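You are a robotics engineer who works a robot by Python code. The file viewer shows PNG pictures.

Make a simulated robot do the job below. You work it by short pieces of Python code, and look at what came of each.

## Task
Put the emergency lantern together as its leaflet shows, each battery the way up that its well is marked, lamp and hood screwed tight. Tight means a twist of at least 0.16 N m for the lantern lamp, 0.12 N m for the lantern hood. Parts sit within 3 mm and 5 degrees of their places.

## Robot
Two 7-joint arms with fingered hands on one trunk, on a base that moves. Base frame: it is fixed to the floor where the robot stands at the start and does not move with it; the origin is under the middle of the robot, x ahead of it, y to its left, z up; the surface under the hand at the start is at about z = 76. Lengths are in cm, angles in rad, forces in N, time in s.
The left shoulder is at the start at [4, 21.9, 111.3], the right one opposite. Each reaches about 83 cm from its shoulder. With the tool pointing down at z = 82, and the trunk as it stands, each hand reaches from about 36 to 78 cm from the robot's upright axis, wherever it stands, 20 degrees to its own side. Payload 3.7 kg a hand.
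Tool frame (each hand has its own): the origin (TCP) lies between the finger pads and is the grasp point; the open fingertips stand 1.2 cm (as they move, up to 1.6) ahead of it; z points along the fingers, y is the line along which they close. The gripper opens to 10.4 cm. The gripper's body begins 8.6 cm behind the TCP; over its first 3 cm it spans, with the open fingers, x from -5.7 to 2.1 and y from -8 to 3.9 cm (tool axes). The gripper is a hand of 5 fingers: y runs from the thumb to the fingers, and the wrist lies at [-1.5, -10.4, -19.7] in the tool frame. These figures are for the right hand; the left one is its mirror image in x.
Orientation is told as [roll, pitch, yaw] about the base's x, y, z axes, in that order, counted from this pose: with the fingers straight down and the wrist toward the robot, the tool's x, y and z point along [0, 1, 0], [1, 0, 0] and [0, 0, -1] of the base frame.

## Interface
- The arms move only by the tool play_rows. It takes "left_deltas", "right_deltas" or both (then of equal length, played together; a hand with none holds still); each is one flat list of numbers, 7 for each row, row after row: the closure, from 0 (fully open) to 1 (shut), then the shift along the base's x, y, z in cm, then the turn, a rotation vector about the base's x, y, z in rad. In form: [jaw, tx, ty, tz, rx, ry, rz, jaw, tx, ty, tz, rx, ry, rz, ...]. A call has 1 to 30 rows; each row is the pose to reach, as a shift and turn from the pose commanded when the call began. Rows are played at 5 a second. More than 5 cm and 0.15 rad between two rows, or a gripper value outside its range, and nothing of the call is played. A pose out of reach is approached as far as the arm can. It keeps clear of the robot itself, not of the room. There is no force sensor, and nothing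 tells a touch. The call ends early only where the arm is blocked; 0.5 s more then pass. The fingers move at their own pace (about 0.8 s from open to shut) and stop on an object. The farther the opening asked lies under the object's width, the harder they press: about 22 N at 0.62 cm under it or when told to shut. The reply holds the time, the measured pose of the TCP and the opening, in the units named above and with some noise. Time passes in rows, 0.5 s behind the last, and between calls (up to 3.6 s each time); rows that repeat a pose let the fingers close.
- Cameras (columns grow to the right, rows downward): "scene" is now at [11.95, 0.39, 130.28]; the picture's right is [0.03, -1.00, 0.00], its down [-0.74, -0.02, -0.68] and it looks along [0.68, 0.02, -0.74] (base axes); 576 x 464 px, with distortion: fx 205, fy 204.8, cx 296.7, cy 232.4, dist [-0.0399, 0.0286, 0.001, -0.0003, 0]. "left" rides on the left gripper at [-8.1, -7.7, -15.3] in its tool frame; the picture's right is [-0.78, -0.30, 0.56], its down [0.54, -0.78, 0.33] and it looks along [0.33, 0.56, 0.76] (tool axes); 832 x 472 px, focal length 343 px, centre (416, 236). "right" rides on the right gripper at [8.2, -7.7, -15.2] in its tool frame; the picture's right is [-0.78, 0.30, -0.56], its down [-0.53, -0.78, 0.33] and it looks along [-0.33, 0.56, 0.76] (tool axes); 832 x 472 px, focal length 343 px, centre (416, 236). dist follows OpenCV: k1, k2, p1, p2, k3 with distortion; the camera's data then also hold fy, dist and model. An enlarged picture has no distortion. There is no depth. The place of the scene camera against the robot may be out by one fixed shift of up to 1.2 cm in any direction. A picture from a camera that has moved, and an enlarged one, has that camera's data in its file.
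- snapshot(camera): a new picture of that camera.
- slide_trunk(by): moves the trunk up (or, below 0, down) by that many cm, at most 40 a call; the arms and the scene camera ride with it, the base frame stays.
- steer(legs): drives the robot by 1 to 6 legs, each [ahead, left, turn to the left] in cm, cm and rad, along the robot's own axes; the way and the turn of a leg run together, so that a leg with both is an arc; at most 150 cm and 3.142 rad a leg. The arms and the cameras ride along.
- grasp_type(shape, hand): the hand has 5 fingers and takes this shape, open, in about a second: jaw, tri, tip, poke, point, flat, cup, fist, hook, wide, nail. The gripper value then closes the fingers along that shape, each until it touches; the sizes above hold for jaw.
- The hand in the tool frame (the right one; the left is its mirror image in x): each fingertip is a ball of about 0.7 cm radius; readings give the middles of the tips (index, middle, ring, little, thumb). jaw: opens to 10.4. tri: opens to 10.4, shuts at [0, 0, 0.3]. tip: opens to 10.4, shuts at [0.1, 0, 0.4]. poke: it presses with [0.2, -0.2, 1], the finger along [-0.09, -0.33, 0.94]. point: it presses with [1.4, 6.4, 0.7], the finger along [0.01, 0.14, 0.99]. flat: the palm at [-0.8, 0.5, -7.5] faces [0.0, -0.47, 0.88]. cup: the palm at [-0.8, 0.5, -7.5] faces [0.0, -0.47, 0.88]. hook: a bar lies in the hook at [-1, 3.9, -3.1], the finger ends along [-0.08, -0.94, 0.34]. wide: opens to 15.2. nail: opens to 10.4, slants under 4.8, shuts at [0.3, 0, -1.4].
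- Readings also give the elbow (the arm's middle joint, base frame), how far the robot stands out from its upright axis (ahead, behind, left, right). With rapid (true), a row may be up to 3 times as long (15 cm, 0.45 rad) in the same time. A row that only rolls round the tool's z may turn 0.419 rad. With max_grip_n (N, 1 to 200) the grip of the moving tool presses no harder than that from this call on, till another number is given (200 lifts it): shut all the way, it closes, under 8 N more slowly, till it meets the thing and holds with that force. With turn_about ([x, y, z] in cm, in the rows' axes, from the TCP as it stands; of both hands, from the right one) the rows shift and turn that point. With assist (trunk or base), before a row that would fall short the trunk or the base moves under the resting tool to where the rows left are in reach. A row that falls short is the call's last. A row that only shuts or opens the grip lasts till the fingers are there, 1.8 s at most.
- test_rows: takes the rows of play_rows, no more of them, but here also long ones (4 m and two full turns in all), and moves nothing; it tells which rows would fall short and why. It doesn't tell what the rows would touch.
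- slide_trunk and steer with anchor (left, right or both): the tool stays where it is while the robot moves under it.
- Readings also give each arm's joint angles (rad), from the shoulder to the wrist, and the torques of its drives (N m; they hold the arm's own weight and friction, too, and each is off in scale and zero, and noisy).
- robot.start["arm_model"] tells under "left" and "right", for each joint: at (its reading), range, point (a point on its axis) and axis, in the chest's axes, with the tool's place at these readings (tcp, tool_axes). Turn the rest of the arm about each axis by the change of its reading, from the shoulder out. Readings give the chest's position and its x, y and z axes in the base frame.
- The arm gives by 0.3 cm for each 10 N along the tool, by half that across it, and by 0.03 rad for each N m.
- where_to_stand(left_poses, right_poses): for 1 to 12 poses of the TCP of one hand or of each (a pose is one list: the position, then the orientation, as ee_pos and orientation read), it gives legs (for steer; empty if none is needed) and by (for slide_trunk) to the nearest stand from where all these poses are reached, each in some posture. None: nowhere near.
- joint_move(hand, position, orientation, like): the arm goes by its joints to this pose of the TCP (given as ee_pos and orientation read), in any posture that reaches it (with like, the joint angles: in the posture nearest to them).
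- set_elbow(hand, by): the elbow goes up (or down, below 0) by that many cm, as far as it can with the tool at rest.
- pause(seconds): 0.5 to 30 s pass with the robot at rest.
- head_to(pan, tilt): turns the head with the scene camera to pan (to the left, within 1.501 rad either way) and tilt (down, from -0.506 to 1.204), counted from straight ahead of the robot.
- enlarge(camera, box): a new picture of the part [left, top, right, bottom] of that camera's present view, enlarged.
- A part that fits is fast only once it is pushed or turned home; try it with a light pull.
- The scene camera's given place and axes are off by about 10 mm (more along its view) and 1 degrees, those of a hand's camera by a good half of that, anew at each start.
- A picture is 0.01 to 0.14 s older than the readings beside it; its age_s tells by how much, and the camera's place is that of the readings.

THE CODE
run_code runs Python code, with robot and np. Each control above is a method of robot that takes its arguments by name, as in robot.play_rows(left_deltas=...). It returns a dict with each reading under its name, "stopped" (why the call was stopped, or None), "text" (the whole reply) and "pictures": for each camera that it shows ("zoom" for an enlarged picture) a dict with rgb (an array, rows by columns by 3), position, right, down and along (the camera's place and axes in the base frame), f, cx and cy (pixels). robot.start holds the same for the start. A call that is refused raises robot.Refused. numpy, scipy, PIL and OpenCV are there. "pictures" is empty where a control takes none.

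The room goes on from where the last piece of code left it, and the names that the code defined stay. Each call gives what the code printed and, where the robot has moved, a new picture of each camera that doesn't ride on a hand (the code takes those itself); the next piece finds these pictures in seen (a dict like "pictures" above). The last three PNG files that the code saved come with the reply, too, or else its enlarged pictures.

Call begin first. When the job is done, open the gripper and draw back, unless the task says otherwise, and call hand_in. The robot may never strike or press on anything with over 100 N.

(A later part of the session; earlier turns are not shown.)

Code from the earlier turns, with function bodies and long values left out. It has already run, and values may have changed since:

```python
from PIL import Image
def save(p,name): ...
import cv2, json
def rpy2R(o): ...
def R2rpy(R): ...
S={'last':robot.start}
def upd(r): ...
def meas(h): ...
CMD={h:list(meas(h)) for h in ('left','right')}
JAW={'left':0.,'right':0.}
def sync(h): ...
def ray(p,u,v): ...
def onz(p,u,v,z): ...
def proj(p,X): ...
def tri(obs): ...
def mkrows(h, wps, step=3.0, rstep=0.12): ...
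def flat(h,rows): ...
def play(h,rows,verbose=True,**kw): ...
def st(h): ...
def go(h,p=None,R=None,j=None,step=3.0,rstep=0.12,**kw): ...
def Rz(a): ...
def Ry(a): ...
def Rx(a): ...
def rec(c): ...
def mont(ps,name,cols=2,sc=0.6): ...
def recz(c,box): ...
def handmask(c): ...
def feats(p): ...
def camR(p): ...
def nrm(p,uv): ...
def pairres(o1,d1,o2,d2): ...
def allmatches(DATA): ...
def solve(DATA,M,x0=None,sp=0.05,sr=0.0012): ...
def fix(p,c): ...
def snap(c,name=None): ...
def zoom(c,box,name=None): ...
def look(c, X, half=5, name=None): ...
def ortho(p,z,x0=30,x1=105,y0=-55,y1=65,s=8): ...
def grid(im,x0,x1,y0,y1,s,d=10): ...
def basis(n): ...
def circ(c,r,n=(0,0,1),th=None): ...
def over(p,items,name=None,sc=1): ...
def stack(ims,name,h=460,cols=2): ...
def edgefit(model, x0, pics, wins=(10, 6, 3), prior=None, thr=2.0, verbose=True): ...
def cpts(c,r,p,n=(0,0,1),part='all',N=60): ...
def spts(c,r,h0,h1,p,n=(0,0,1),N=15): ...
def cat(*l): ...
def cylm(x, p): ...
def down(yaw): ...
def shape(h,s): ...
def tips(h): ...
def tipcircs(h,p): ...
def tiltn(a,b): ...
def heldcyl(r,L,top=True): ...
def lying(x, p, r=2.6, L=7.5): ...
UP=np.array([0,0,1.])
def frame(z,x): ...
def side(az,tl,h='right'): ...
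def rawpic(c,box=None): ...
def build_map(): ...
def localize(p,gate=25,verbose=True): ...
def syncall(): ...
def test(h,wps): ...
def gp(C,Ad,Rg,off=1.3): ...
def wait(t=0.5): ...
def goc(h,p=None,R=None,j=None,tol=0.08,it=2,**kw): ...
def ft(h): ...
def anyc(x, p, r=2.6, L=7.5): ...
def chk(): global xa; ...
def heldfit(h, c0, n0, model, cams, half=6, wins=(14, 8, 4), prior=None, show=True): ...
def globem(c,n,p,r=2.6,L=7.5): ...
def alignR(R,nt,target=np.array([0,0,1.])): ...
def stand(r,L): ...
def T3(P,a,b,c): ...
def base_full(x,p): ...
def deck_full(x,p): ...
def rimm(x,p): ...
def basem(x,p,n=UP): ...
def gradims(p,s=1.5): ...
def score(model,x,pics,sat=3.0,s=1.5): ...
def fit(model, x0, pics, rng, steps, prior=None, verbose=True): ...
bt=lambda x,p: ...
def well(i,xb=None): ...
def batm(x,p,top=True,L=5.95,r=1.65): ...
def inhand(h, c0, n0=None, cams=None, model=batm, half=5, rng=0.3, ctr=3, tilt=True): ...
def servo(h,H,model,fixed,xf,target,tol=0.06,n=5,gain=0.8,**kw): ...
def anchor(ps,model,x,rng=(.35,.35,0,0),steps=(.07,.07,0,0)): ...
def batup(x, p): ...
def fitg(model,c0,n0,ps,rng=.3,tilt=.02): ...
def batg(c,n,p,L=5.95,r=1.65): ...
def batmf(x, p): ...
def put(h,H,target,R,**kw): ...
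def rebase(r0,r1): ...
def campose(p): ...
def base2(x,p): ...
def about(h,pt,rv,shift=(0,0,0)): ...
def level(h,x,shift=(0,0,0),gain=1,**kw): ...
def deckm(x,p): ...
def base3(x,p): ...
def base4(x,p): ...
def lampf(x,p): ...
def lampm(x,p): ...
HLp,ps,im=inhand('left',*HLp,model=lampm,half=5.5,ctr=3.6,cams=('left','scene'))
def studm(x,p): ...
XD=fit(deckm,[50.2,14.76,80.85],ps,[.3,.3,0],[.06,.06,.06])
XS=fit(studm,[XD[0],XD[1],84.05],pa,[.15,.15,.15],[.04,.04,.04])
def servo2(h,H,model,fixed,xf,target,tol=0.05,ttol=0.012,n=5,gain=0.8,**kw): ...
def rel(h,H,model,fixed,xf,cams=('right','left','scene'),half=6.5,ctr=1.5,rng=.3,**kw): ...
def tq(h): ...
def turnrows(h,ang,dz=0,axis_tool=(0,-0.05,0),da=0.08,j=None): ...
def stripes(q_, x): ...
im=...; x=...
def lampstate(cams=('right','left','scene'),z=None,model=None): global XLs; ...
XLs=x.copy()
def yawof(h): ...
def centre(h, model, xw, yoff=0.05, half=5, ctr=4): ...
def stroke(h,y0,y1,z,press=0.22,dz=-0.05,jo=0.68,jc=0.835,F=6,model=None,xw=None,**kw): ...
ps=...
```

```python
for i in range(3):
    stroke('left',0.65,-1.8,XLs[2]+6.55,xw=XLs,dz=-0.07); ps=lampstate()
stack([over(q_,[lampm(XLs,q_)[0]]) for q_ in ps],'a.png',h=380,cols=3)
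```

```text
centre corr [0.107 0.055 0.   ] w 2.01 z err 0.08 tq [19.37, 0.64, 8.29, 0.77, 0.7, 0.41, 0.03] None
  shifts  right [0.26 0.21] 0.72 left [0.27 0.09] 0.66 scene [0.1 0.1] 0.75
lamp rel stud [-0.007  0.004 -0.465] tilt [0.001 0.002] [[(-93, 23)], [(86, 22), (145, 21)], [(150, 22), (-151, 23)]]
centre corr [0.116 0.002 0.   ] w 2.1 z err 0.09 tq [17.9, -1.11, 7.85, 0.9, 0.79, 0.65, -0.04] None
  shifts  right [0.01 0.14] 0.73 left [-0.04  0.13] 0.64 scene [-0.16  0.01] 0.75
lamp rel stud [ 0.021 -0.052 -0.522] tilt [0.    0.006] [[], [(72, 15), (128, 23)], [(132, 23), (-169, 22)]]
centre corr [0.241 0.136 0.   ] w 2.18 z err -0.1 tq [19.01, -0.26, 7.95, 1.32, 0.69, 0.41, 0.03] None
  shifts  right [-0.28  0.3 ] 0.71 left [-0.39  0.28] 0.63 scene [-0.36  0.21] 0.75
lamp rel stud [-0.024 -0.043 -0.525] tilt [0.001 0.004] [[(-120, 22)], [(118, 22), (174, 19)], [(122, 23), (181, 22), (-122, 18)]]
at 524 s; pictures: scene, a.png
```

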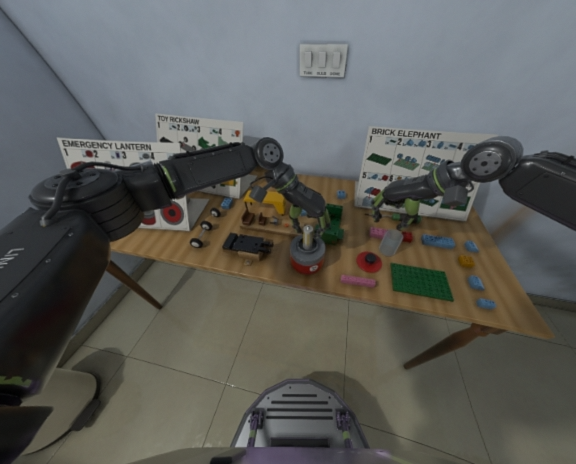

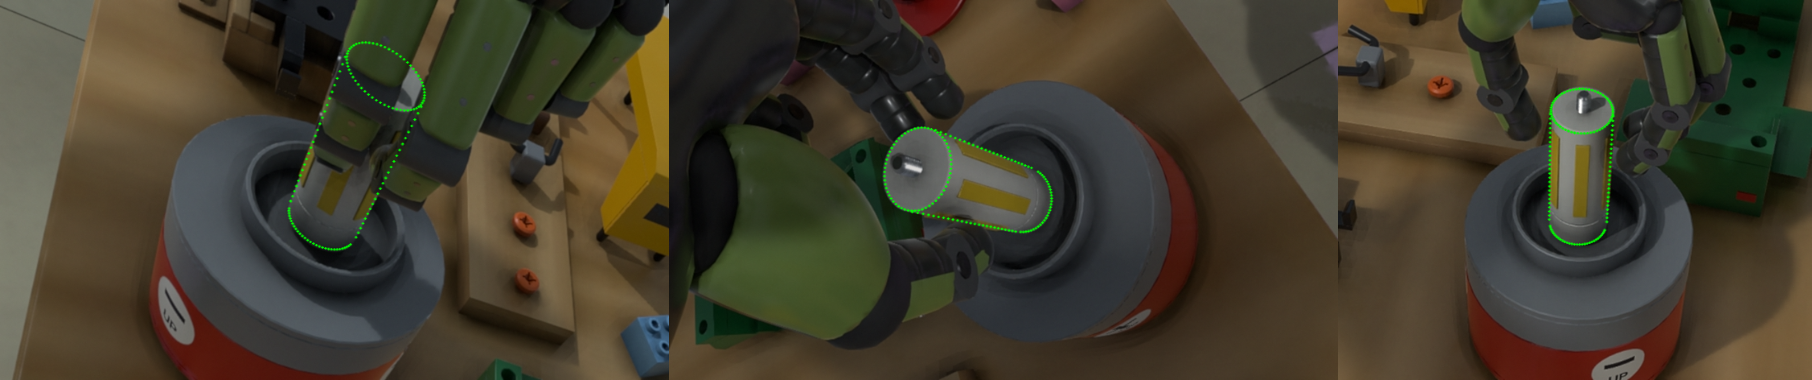

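```python
go('left',j=0.55); go('left',CMD['left'][0]+[0,0,5],step=1); go('left',[46,30,98],down(-0.9))
shape('left','wide')
for j in (0.15,0.3,0.4,0.0):
    r=go('left',j=j,verbose=False); r=wait(); print(j,r['left_gripper_width'],r['left_fingertips'])
ps=[look(c,[50.5,14.6,83],7.5) for c in ('right','left','scene')]
XD=fit(deckm,[50.5,14.55,80.8],ps,[.4,.4,0],[.06,.06,.06])
XS=XD+[0,0,3.24]; pa=anchor(ps,deckm,XD,rng=(.3,.3,0),steps=(.05,.05,0))
XLs=fit(lampm,[XD[0],XD[1],83.5,0,0],pa,[.1,.1,.3,0,0],[.05,.05,.05,.01,.01]); print('gap',XLs[2]-XD[2]-2.4)
stack([q_['rgb'] for q_ in ps]+[look('scene',meas('left')[0]+[0,0,4],10)['rgb']],'a.png',h=460,cols=2)
```

```text
left t 524.7 pos [50.35 14.62 89.94] err [ 0.145 -0.099 -0.01 ] rerr [ 0.002  0.003 -0.001] w 4.65
left t 526.1 pos [50.24 14.72 95.01] err [0.035 0.001 0.06 ] rerr [ 0.002  0.003 -0.001] w 4.65
left t 528.2 pos [46.16 29.97 98.07] err [ 0.16 -0.03  0.07] rerr [-0.004 -0.002 -0.   ] w 4.65
[[-0.59, 8.19, -1.4], [1.15, 7.88, -1.04], [3.06, 7.45, -1.25], [4.64, 6.92, -2.81], [0.01, -8.3, -1.29]]
0.15 12.8 [[-0.62, 7.21, -0.45], [1.1, 7.25, -0.39], [2.76, 7.19, -0.61], [4.28, 6.56, -2.57], [0.02, -7.19, -0.62]]
0.3 10.81 [[-0.58, 6.0, 0.21], [1.1, 6.1, 0.34], [2.7, 6.19, -0.11], [4.27, 5.71, -2.0], [-0.02, -5.9, 0.1]]
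0.4 9.36 [[-0.57, 5.19, 0.42], [1.1, 5.26, 0.41], [2.67, 5.41, 0.03], [4.09, 5.02, -1.62], [-0.02, -5.39, 0.37]]
0.0 15.21 [[-0.68, 8.22, -1.44], [1.09, 8.33, -1.45], [2.8, 8.45, -1.69], [4.47, 7.63, -3.52], [0.02, -8.36, -1.49]]
fit [50.442 14.571 80.863] score 0.693
  shifts  right [0.09 0.08] 0.73 left [-0.07 -0.01] 0.74 scene [-0.05  0.05] 0.78
fit [50.401 14.627 83.558  0.001  0.001] score 0.935
gap 0.295107389855636
at 536 s; pictures: scene, a.png
```

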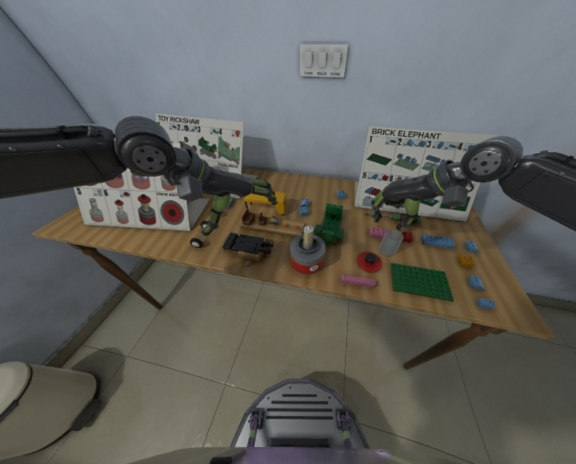

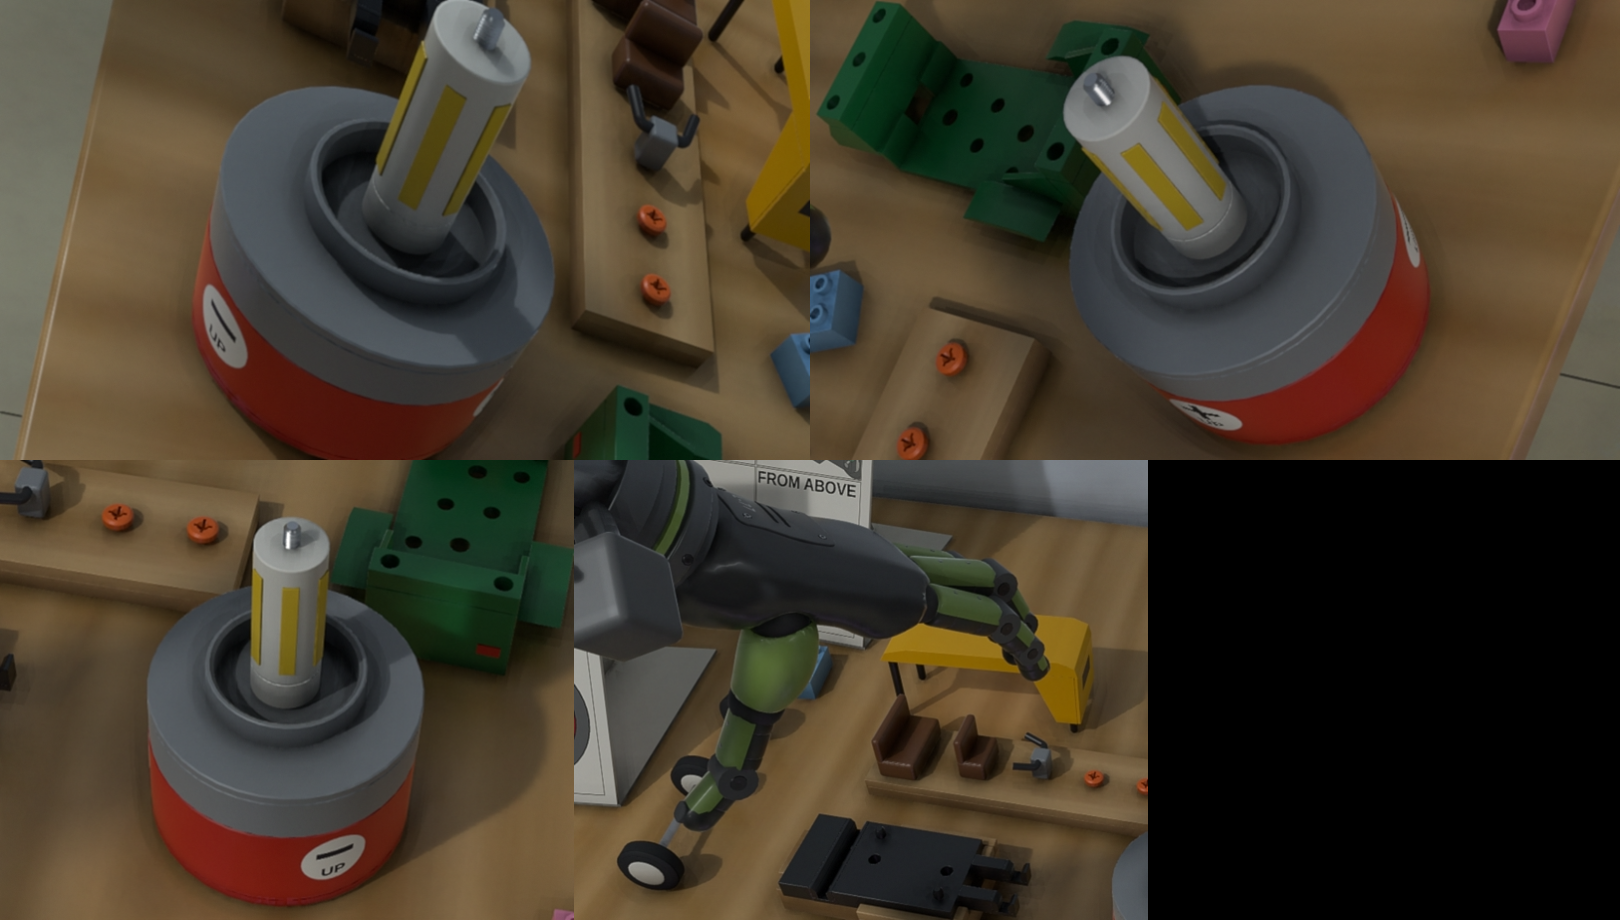

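```python
az=-0.6; RHold=side(az,np.radians(30),'left'); zh=np.array([np.cos(az),np.sin(az),0]); print(RHold)
PH=np.array([XD[0],XD[1],79.9])+0.3*zh
print(test('left',[(PH-RHold[:,2]*12+[0,0,5],RHold,.1),(PH-RHold[:,2]*8,RHold,.1),(PH,RHold,.1)]))
play('left',mkrows('left',[(PH-RHold[:,2]*12+[0,0,6],RHold,.1),(PH-RHold[:,2]*8,None,None),(PH-RHold[:,2]*4,None,None)],1.5,0.1)); wait(); print(S['last']['left_elbow'])
stack([look('scene',[48,18,82],11)['rgb'],snap('left')['rgb'],look('right',[48,18,82],11)['rgb']],'a.png',h=460,cols=2)
```

```text
[[-0.413  0.565  0.715]
 [ 0.282  0.825 -0.489]
 [-0.866  0.    -0.5  ]]
every row is in reach
left t 542.9 pos [48.   16.37 81.82] err [ 0.17   0.012 -0.08 ] rerr [-0.002  0.001  0.004] w 13.98
[19.85, 46.05, 85.43]
at 543 s; pictures: scene, a.png
```

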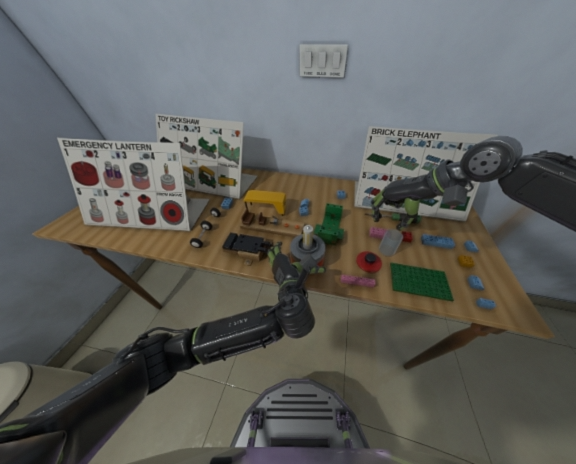

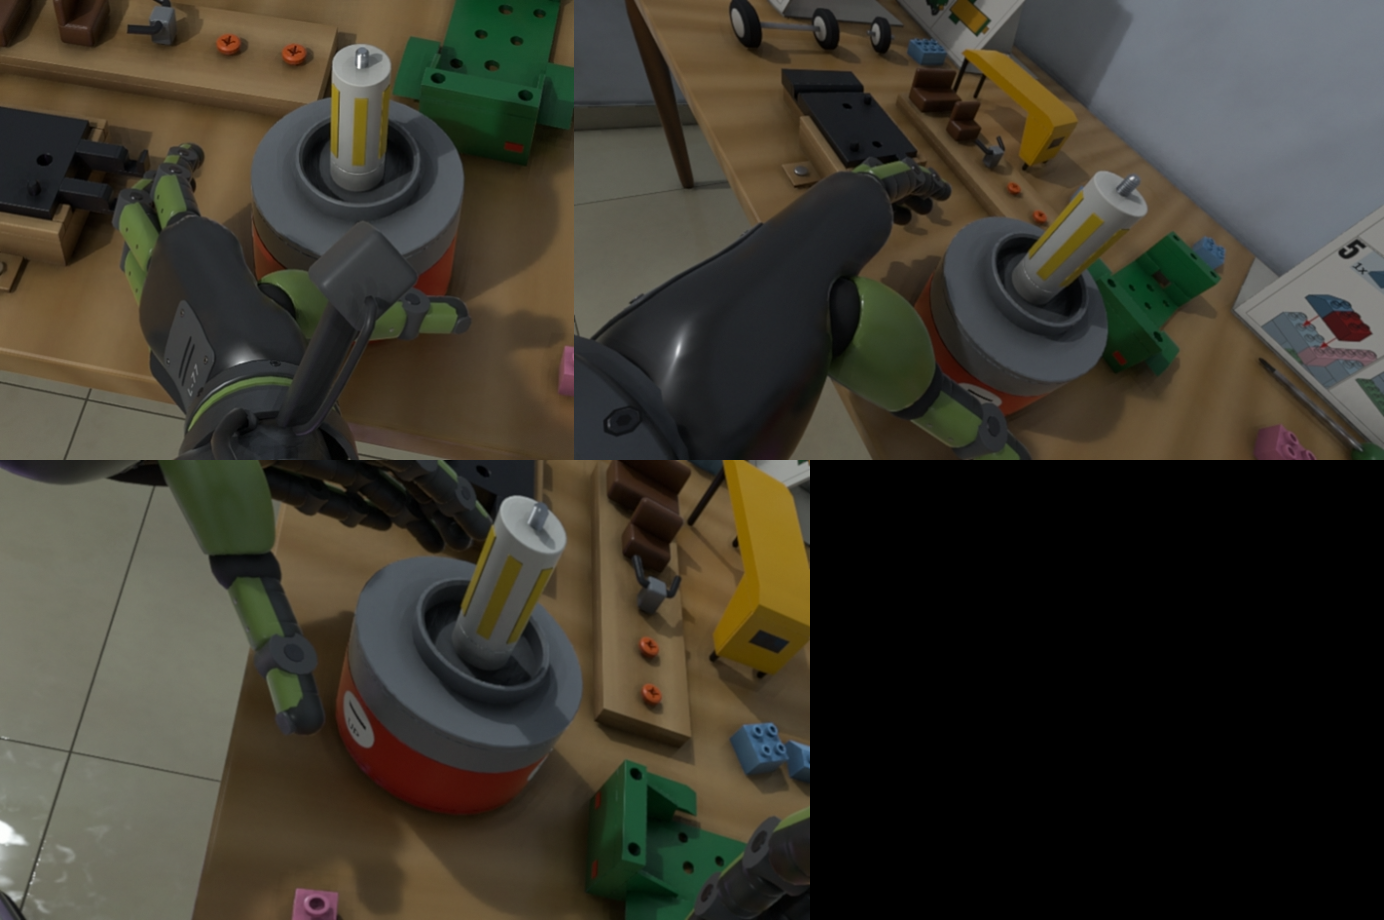

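```python
go('left',j=0.17)
go('left',PH-[0.12,0,0],step=0.6); wait(); print(tips('left'))
stack([look('scene',[48,16,81],9)['rgb'],look('left',[50,15,80],9)['rgb'],look('right',[49,15,80],9)['rgb']],'a.png',h=460,cols=2)
```

```text
left t 544.5 pos [47.99 16.36 81.84] err [ 0.16   0.002 -0.06 ] rerr [-0.002  0.001  0.004] w 12.55
left t 546.3 pos [50.65 14.58 79.87] err [ 0.081  0.178 -0.03 ] rerr [-0.002  0.001  0.002] w 12.62
[[54.484 20.354 80.469]
 [53.87  20.854 79.123]
 [53.021 21.526 77.772]
 [50.719 22.741 77.454]
 [46.157  9.002 80.101]]
at 547 s; pictures: scene, a.png
```

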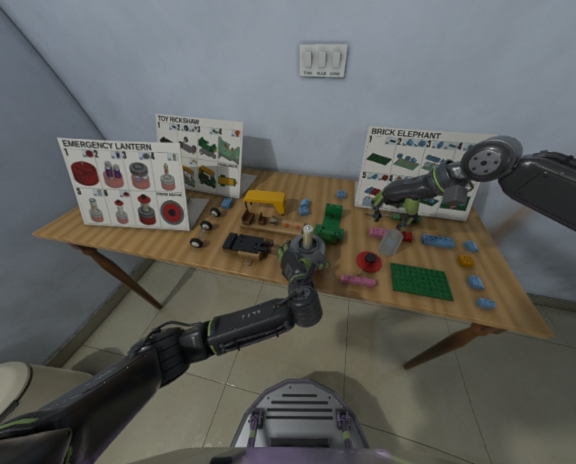

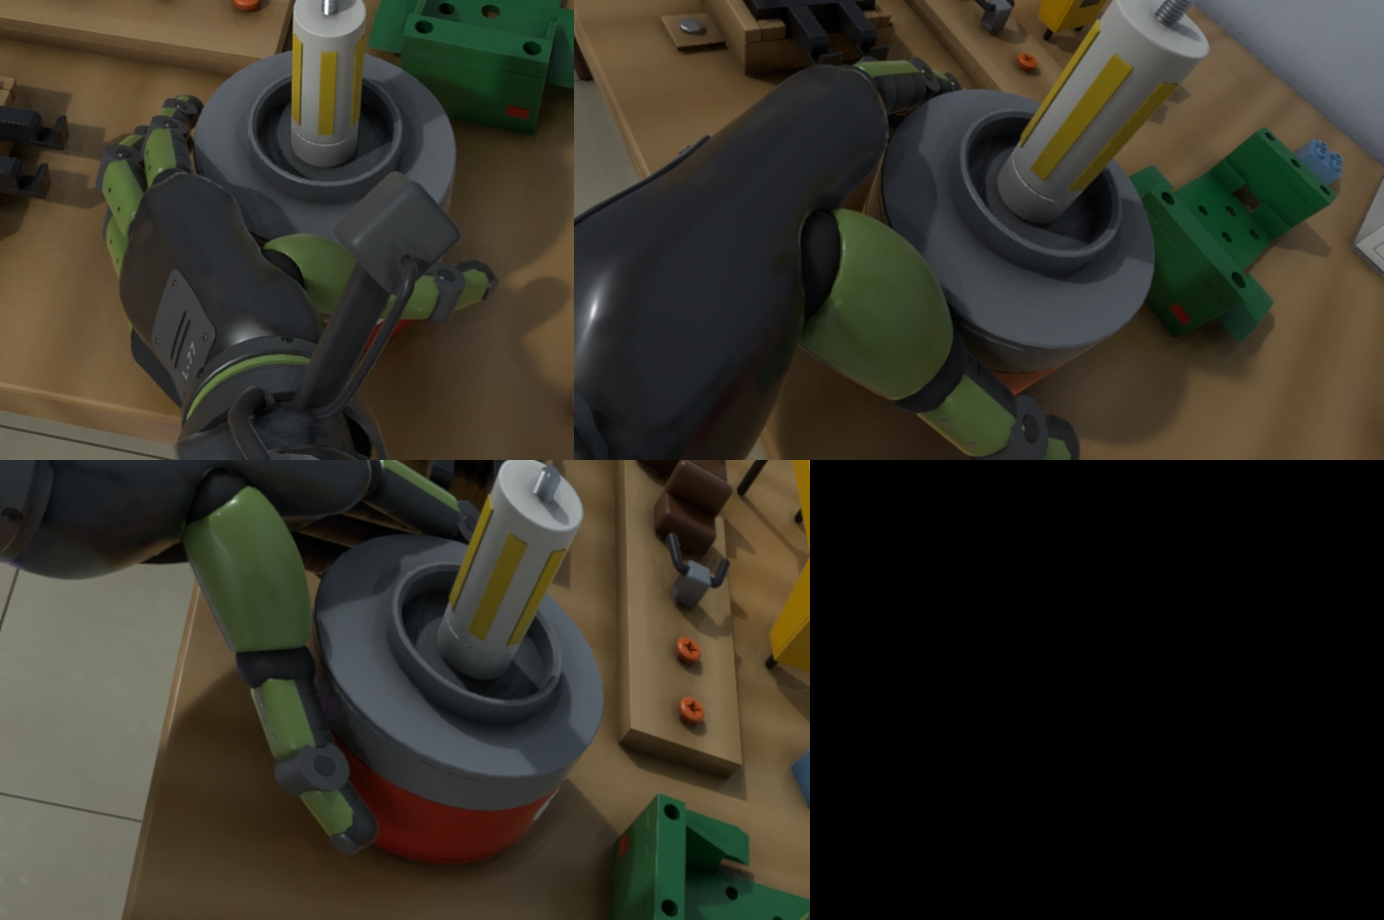

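```python
go('left',CMD['left'][0]-0.2*zh+[0,-0.1,0])
go('left',j=0.39,max_grip_n=10); wait(1); T=tips('left'); print(S['last']['left_gripper_width'],S['last']['left_fingertips'])
ps=[look(c,[50.5,14.6,82],8) for c in ('right','left','scene')]
XD2=fit(deckm,[*XD,0,0],ps,[.5,.5,0,0,0],[.08,.08,.06,.01,.01]); print('tip radii',np.linalg.norm(T[:,:2]-XD2[:2],axis=1),'z',T[:,2])
stack([over(q_,[deckm(XD2,q_)[0]]) for q_ in ps],'a.png',h=460,cols=2)
```

```text
left t 547.2 pos [50.51 14.49 79.91] err [0.106 0.075 0.01 ] rerr [-0.002  0.001  0.002] w 12.62
left t 548.3 pos [50.46 14.48 79.91] err [0.056 0.065 0.01 ] rerr [-0.003  0.002  0.002] w 10.86
9.71 [[-0.65, 6.27, 0.14], [1.11, 5.9, 0.3], [2.65, 5.65, 0.0], [4.28, 5.47, -1.9], [-0.05, -5.96, 0.11]]
fit [50.695 14.235 80.864  0.001  0.004] score 0.619
tip radii [6.38  6.035 5.982 6.924 5.857] z [80.378 78.775 77.593 77.132 79.922]
at 549 s; pictures: scene, a.png
```

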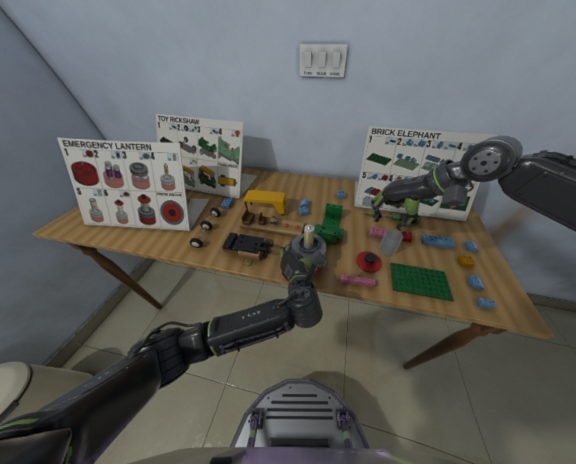

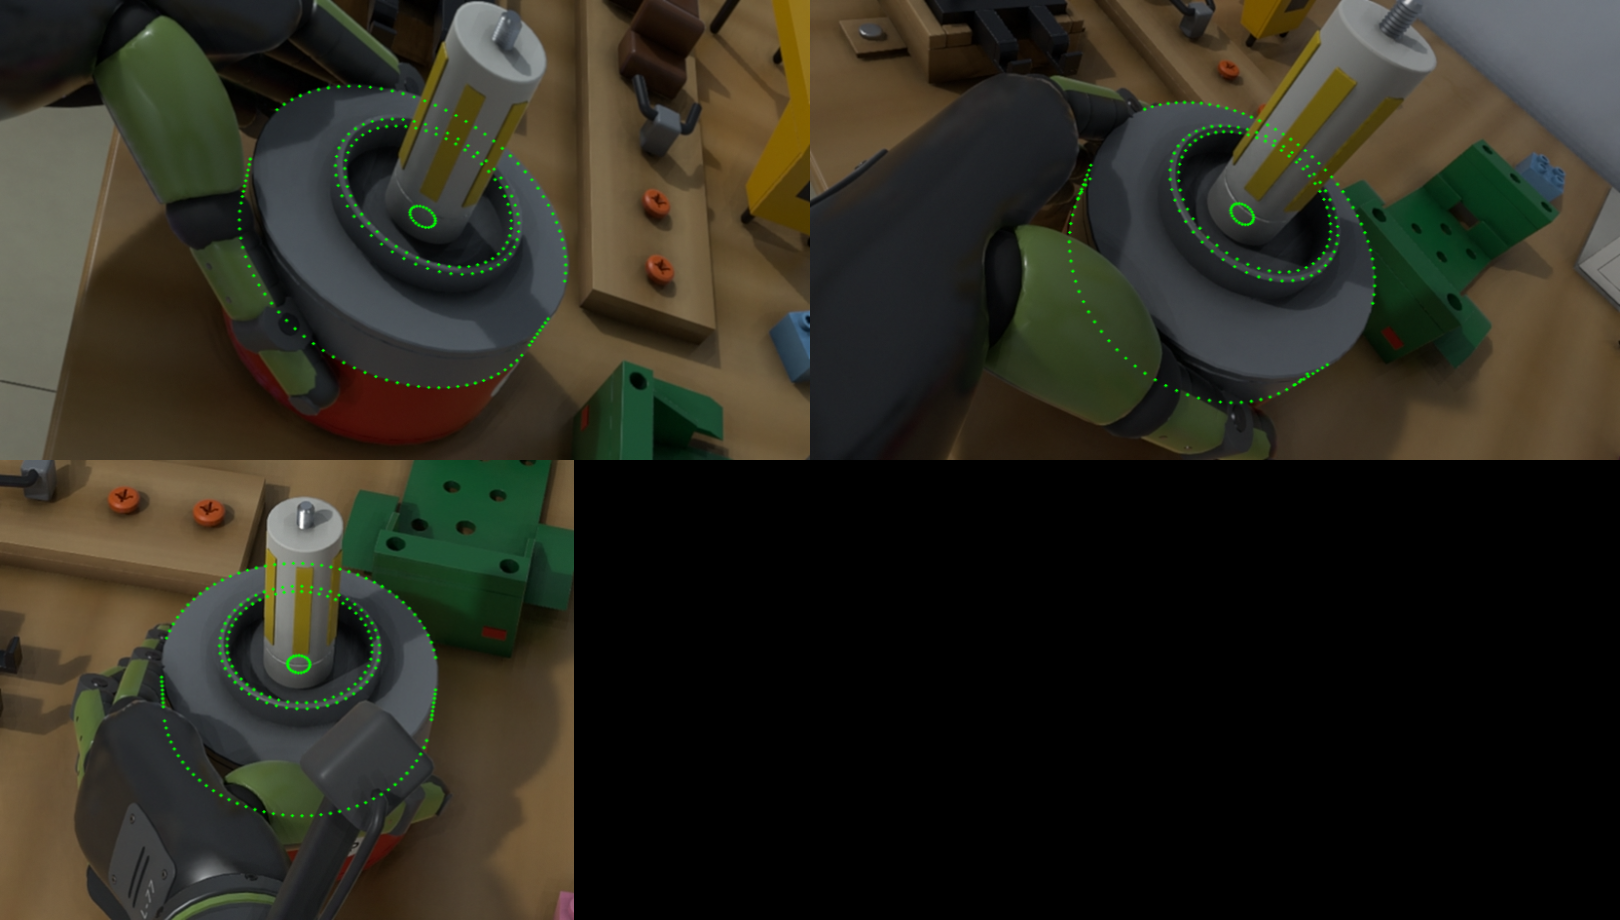

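```python
XD=XD2[:3].copy(); XS=XD+[-0.03,0.04,3.24]; XLs=np.array([XS[0],XS[1],83.56,0,0])
c=np.array([XS[0],XS[1],0])
for y0,y1 in ((2.0,0.2),(2.3,0.0)):
    print(test('right',[(c+[0,0,97],down(1.2),.6),(c+[0,0,90],down(1.2),.6),(c+[0,0,90],down(y0),.6),(c+[0,0,90],down(y1),.6)]))
go('right',[51,2,97],down(1.2),0.55); go('right',c+[0,0,95]); wait()
d,x=centre('right',lampm,XLs); print(d)
go('right',CMD['right'][0]+d); go('right',CMD['right'][0]+[0,0,-4.9],step=1); wait()
ps=lampstate()
stack([over(q_,[lampm(XLs,q_)[0]]) for q_ in ps],'a.png',h=380,cols=3)
```

```text
every row is in reach
every row is in reach
right t 550.8 pos [51.02  2.2  96.86] err [ 0.02  0.2  -0.14] rerr [ 0.005  0.004 -0.001] w 4.58
right t 552.4 pos [50.56 14.4  94.77] err [-0.105  0.125 -0.23 ] rerr [ 0.004  0.004 -0.001] w 4.58
[ 0.069 -0.062 -0.   ]
right t 553.4 pos [50.71 14.31 94.94] err [-0.025  0.097 -0.06 ] rerr [ 0.004  0.    -0.003] w 4.58
right t 555.6 pos [50.68 14.37 90.13] err [-0.055  0.157  0.03 ] rerr [0.003 0.003 0.   ] w 4.58
  shifts  right [-0.   -0.01] 0.61 left [0.03 0.12] 0.59 scene [-0.    0.13] 0.63
lamp rel stud [-0.074  0.088 -0.484] tilt [-0.003 -0.   ] [[(182, 20)], [(126, 17), (181, 22), (-120, 27)], [(119, 23), (178, 22), (-126, 16)]]
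at 556 s; pictures: scene, a.png
```

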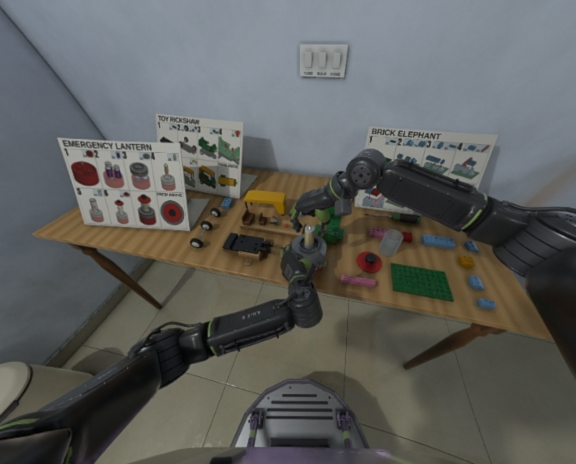

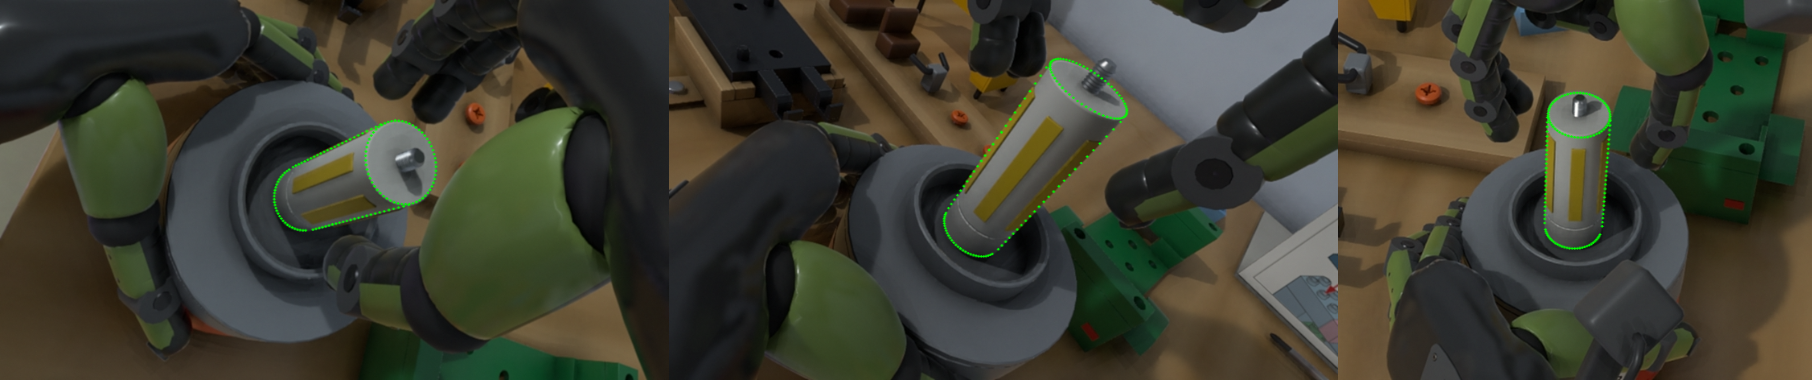

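```python
from scipy.ndimage import label as ndlabel
def labels(q_,c=None):
    c=XD if c is None else c
    th=np.linspace(-np.pi,np.pi,720,endpoint=False); v=q_['position']-c; a0=np.arctan2(v[1],v[0]); out=np.zeros(720)
    for hh in np.linspace(77.3,80.0,14):
        uv=proj(q_,circ([c[0],c[1],hh],5.18,UP,th)); col=cv2.remap(q_['rgb'],(uv[None,:,0]-.5).astype(np.float32),(uv[None,:,1]-.5).astype(np.float32),cv2.INTER_LINEAR)[0].astype(float)
        out+=(col[:,1]/(col[:,0]+1)>0.75)&(col[:,2]/(col[:,0]+1)>0.6)&(col[:,2]/(col[:,0]+1)<1.0)&(col.sum(1)>200)
    m_=(out>1)&(np.cos(th-a0)>0.4); sh=int((np.pi-a0)/(2*np.pi)*720)-360; lab,nl=ndlabel(np.roll(m_,sh)); t2=np.roll(th,sh); res=[]
    for l in range(1,nl+1):
        t=np.degrees(np.unwrap(t2[lab==l]))
        if len(t)>12: res.append((round(t.min()%360,1),round(t.max()%360,1)))
    return res
def lampstate(cams=('right','left','scene')):
    global XLs
    ps=anchor([look(c,XS+[0,0,1],8) for c in cams],deckm,XD,rng=(.35,.35,0),steps=(.06,.06,0))
    XLs=fit(lampm,XLs,ps,[.1,.1,.2,0,0],[.05,.05,.05,.01,.01],verbose=False)
    print('GAP',round(XLs[2]-XD[2]-2.4,3),'xy',XLs[:2]-XD[:2],'tilt',XLs[3:],[stripes(q_,XLs) for q_ in ps],'labels',[labels(q_) for q_ in ps],'Lw',S['last']['left_gripper_width']); return ps
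for i in range(2):
    stroke('right',2.0,0.25,XLs[2]+6.55,xw=XLs,dz=-0.05,press=0.15,F=10); ps=lampstate()
stack([over(q_,[lampm(XLs,q_)[0]]) for q_ in ps],'a.png',h=380,cols=3)
```

```text
centre corr [-0.076  0.101 -0.   ] w 2.08 z err 0.12 tq [13.8, -0.6, 5.27, 1.15, -0.36, 0.29, -0.07] None
  shifts  right [0.03 0.02] 0.62 left [-0.06  0.09] 0.62 scene [-0.09  0.09] 0.59
GAP 0.215 xy [-0.035  0.125] tilt [ 0.015 -0.009] [[(143, 21)], [(144, 22), (-158, 22)], [(143, 23)]] labels [[], [], []] Lw 9.78
centre corr [-0.053 -0.111 -0.   ] w 2.03 z err 0.17 tq [13.68, -0.85, 4.97, 0.54, -0.44, -0.05, -0.09] None
  shifts  right [0.03 0.24] 0.60 left [-0.06  0.18] 0.62 scene [-0.07  0.25] 0.59
GAP 0.141 xy [0.066 0.134] tilt [ 0.012 -0.012] [[(102, 19), (162, 20)], [(165, 22), (-135, 23)], [(162, 22)]] labels [[], [(np.float64(117.0), np.float64(134.0))], []] Lw 9.71
at 582 s; pictures: scene, a.png
```

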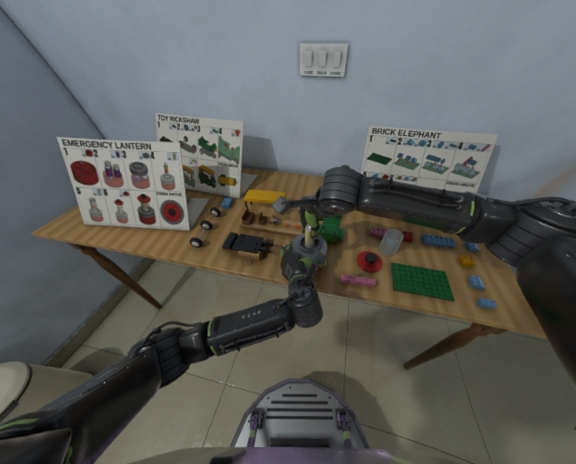

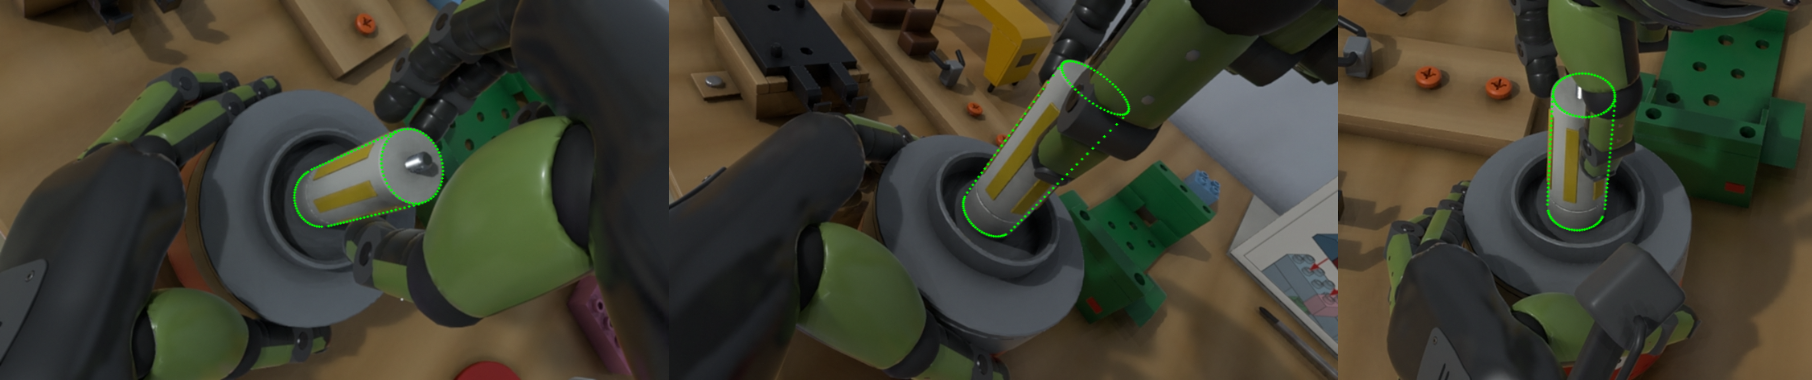

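```python
def labels(q_,c=None): return ''
for i in range(2):
    stroke('right',2.0,0.25,XLs[2]+6.55,xw=XLs,dz=-0.05,press=0.12,F=10); ps=lampstate()
stack([over(q_,[lampm(XLs,q_)[0]]) for q_ in ps],'a.png',h=380,cols=3)
```

```text
centre corr [ 0.115 -0.119 -0.   ] w 2.05 z err 0.03 tq [13.68, 0.89, 5.2, 0.41, -0.5, 0.08, -0.08] None
  shifts  right [0.08 0.31] 0.62 left [-0.08  0.22] 0.63 scene [-0.15  0.3 ] 0.59
GAP 0.175 xy [0.081 0.063] tilt [ 0.006 -0.009] [[(124, 19), (183, 19)], [(126, 25), (186, 22), (-117, 19)], [(121, 25), (182, 22)]] labels ['', '', ''] Lw 9.71
centre corr [ 0.012  0.127 -0.   ] w 2.11 z err 0.0 tq [15.02, -1.65, 6.64, 0.57, -0.77, 0.71, 0.17] None
  shifts  right [-0.1   0.26] 0.66 left [-0.18  0.23] 0.62 scene [-0.15  0.15] 0.59
GAP 0.138 xy [0.079 0.101] tilt [ 0.008 -0.009] [[(96, 16), (154, 20)], [(152, 22), (-148, 23)], [(156, 22)]] labels ['', '', ''] Lw 9.71
at 609 s; pictures: scene, a.png
```

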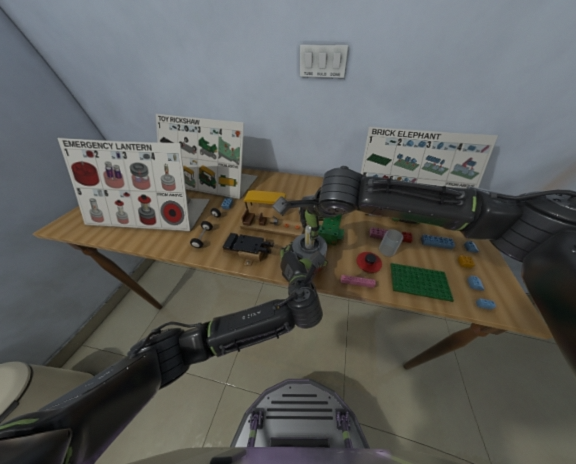

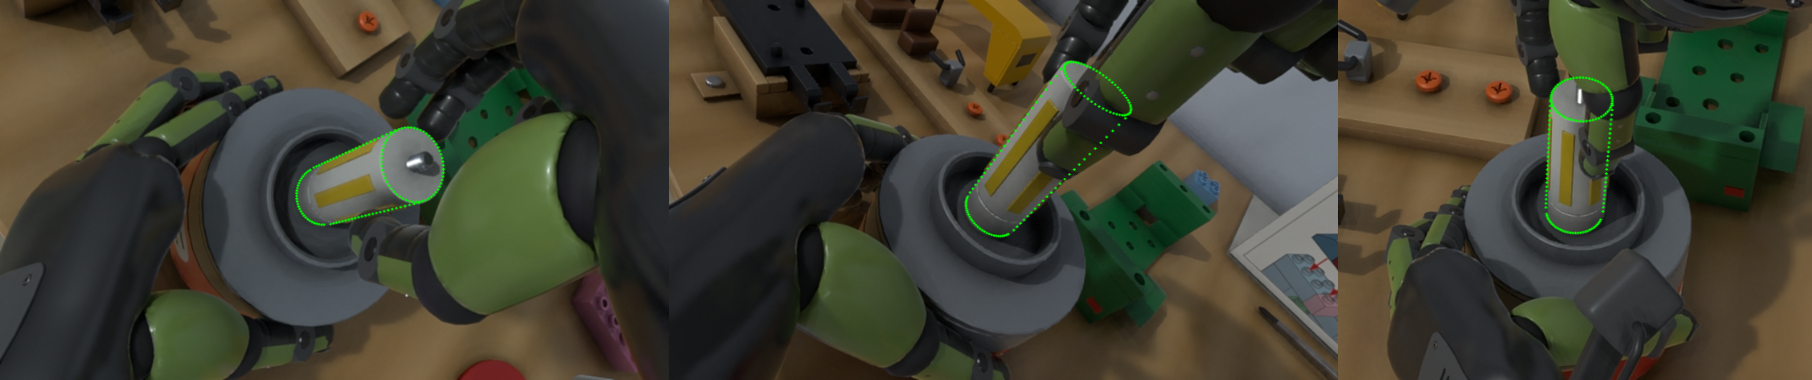

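```python
def unwrapwall(q_,c,z0=76,z1=83.3,r=5.18):
    th=np.radians(np.arange(360,0,-0.4)); zz=np.arange(z1,z0,-0.036); TH,Z=np.meshgrid(th,zz)
    uv=proj(q_,np.c_[c[0]+r*np.cos(TH.ravel()),c[1]+r*np.sin(TH.ravel()),Z.ravel()]).reshape(*TH.shape,2).astype(np.float32)-.5
    im=cv2.remap(q_['rgb'],uv[...,0],uv[...,1],cv2.INTER_LINEAR); v=q_['position']-c
    im[:,np.cos(th-np.arctan2(v[1],v[0]))<r/np.hypot(v[0],v[1])]=0
    im=np.ascontiguousarray(np.clip(im*1.6,0,255).astype(np.uint8)[:,::-1])
    for a in range(0,360,20): cv2.line(im,(int(a/.4),0),(int(a/.4),12),(255,255,0),1); cv2.putText(im,str(a),(int(a/.4)+2,22),0,.4,(255,255,0),1)
    return im
Image.fromarray(np.vstack([unwrapwall(q_,XD) for q_ in ps])).save('a.png')
stack([look('left',XS-[0,0,.5],2.5)['rgb'],look('scene',XS-[0,0,.5],2.5)['rgb'],look('right',XD+[-3,3,-1],5)['rgb']],'b.png',h=460)
print(S['last']['left_fingertips'],S['last']['left_gripper_width'],S['last']['left_joint torques']); st('left')
```

```text
[[-0.56, 5.96, 0.19], [1.11, 5.9, 0.3], [2.65, 5.65, 0.0], [4.28, 5.47, -1.9], [-0.03, -5.96, 0.06]] 9.71 [11.38, -2.26, 4.85, 4.77, -1.49, 0.39, -0.11]
left t 608.8 pos [50.41 14.48 79.94] err [0.006 0.065 0.04 ] rerr [-0.003  0.001  0.002] w 9.71
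at 609 s; pictures: a.png, b.png
```

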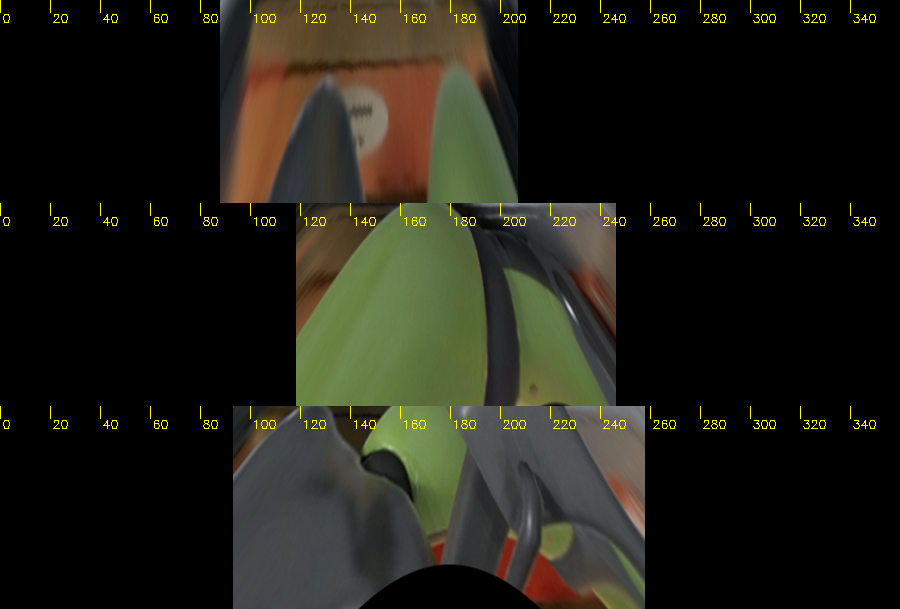

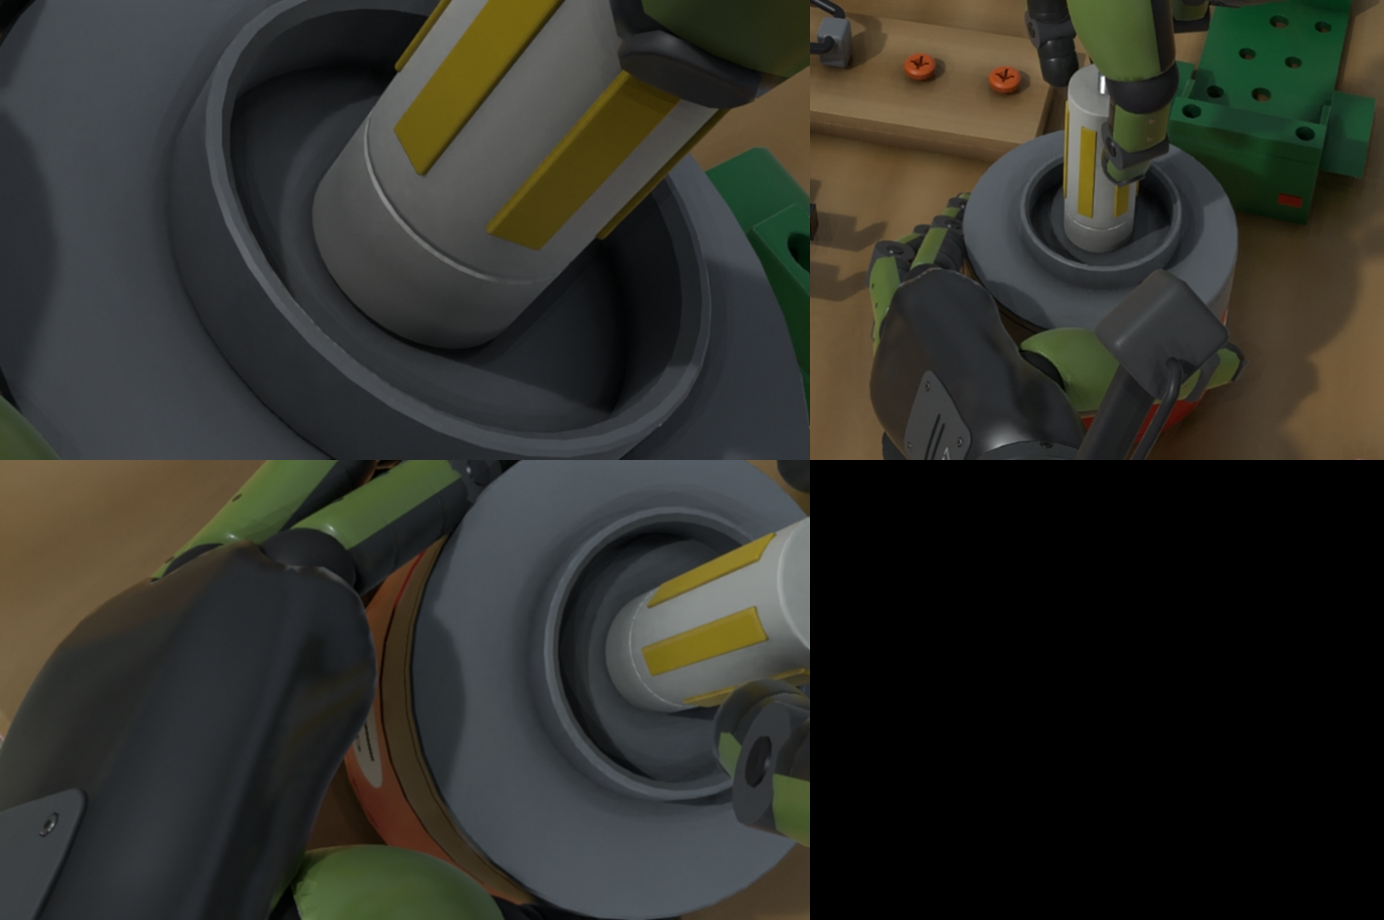

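```python
go('right',j=0.45); go('right',R=down(1.2)); wait()
def deckpos(cams=('right','scene')):
    global XD,XS
    ps=[look(c,XS-[0,0,2],8) for c in cams]
    x=fit(deckm,[*XD,0,0],ps,[.6,.6,0,0,0],[.08,.08,.05,.01,.01],verbose=False); XD=np.array([x[0],x[1],80.86]); XS=XD+[0,0.05,3.24]
    p,R=meas('left'); print('deck',x,'ahead of left TCP',round((x[:3]-p)@zh,2),'side',round((x[:3]-p)@R[:,1],2)); return ps
deckpos()
go('left',j=0.2); wait(); deckpos()
for s_ in (0.5,0.5):
    go('left',CMD['left'][0]+s_*zh,step=0.25); wait(); ps=deckpos()
stack([q_['rgb'] for q_ in ps]+[look('left',XD,8)['rgb']],'a.png',h=460)
```

```text
right t 609.6 pos [50.87 14.05 89.9 ] err [-0.14  -0.03  -0.015] rerr [ 0.002 -0.     0.   ] w 5.57
right t 611.5 pos [51.1  14.21 89.93] err [0.09  0.13  0.015] rerr [ 0.003 -0.    -0.001] w 5.62
deck [50.875 13.912 80.814 -0.002  0.007] ahead of left TCP 0.69 side -0.21
left t 613.3 pos [50.43 14.46 79.94] err [0.026 0.045 0.04 ] rerr [-0.002  0.002  0.003] w 12.28
deck [50.877 13.995 80.89   0.011 -0.006] ahead of left TCP 0.64 side -0.13
left t 614.5 pos [50.96 14.09 79.81] err [ 0.143 -0.042 -0.09 ] rerr [-0.     0.003  0.003] w 12.25
deck [50.803 14.024 80.976  0.007  0.004] ahead of left TCP -0.08 side -0.14
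left t 615.8 pos [51.28 13.8  79.86] err [ 0.051 -0.05  -0.04 ] rerr [-0.001  0.001  0.001] w 12.25
deck [51.004 14.034 80.868  0.008 -0.006] ahead of left TCP -0.39 side -0.01
at 616 s; pictures: scene, a.png
```

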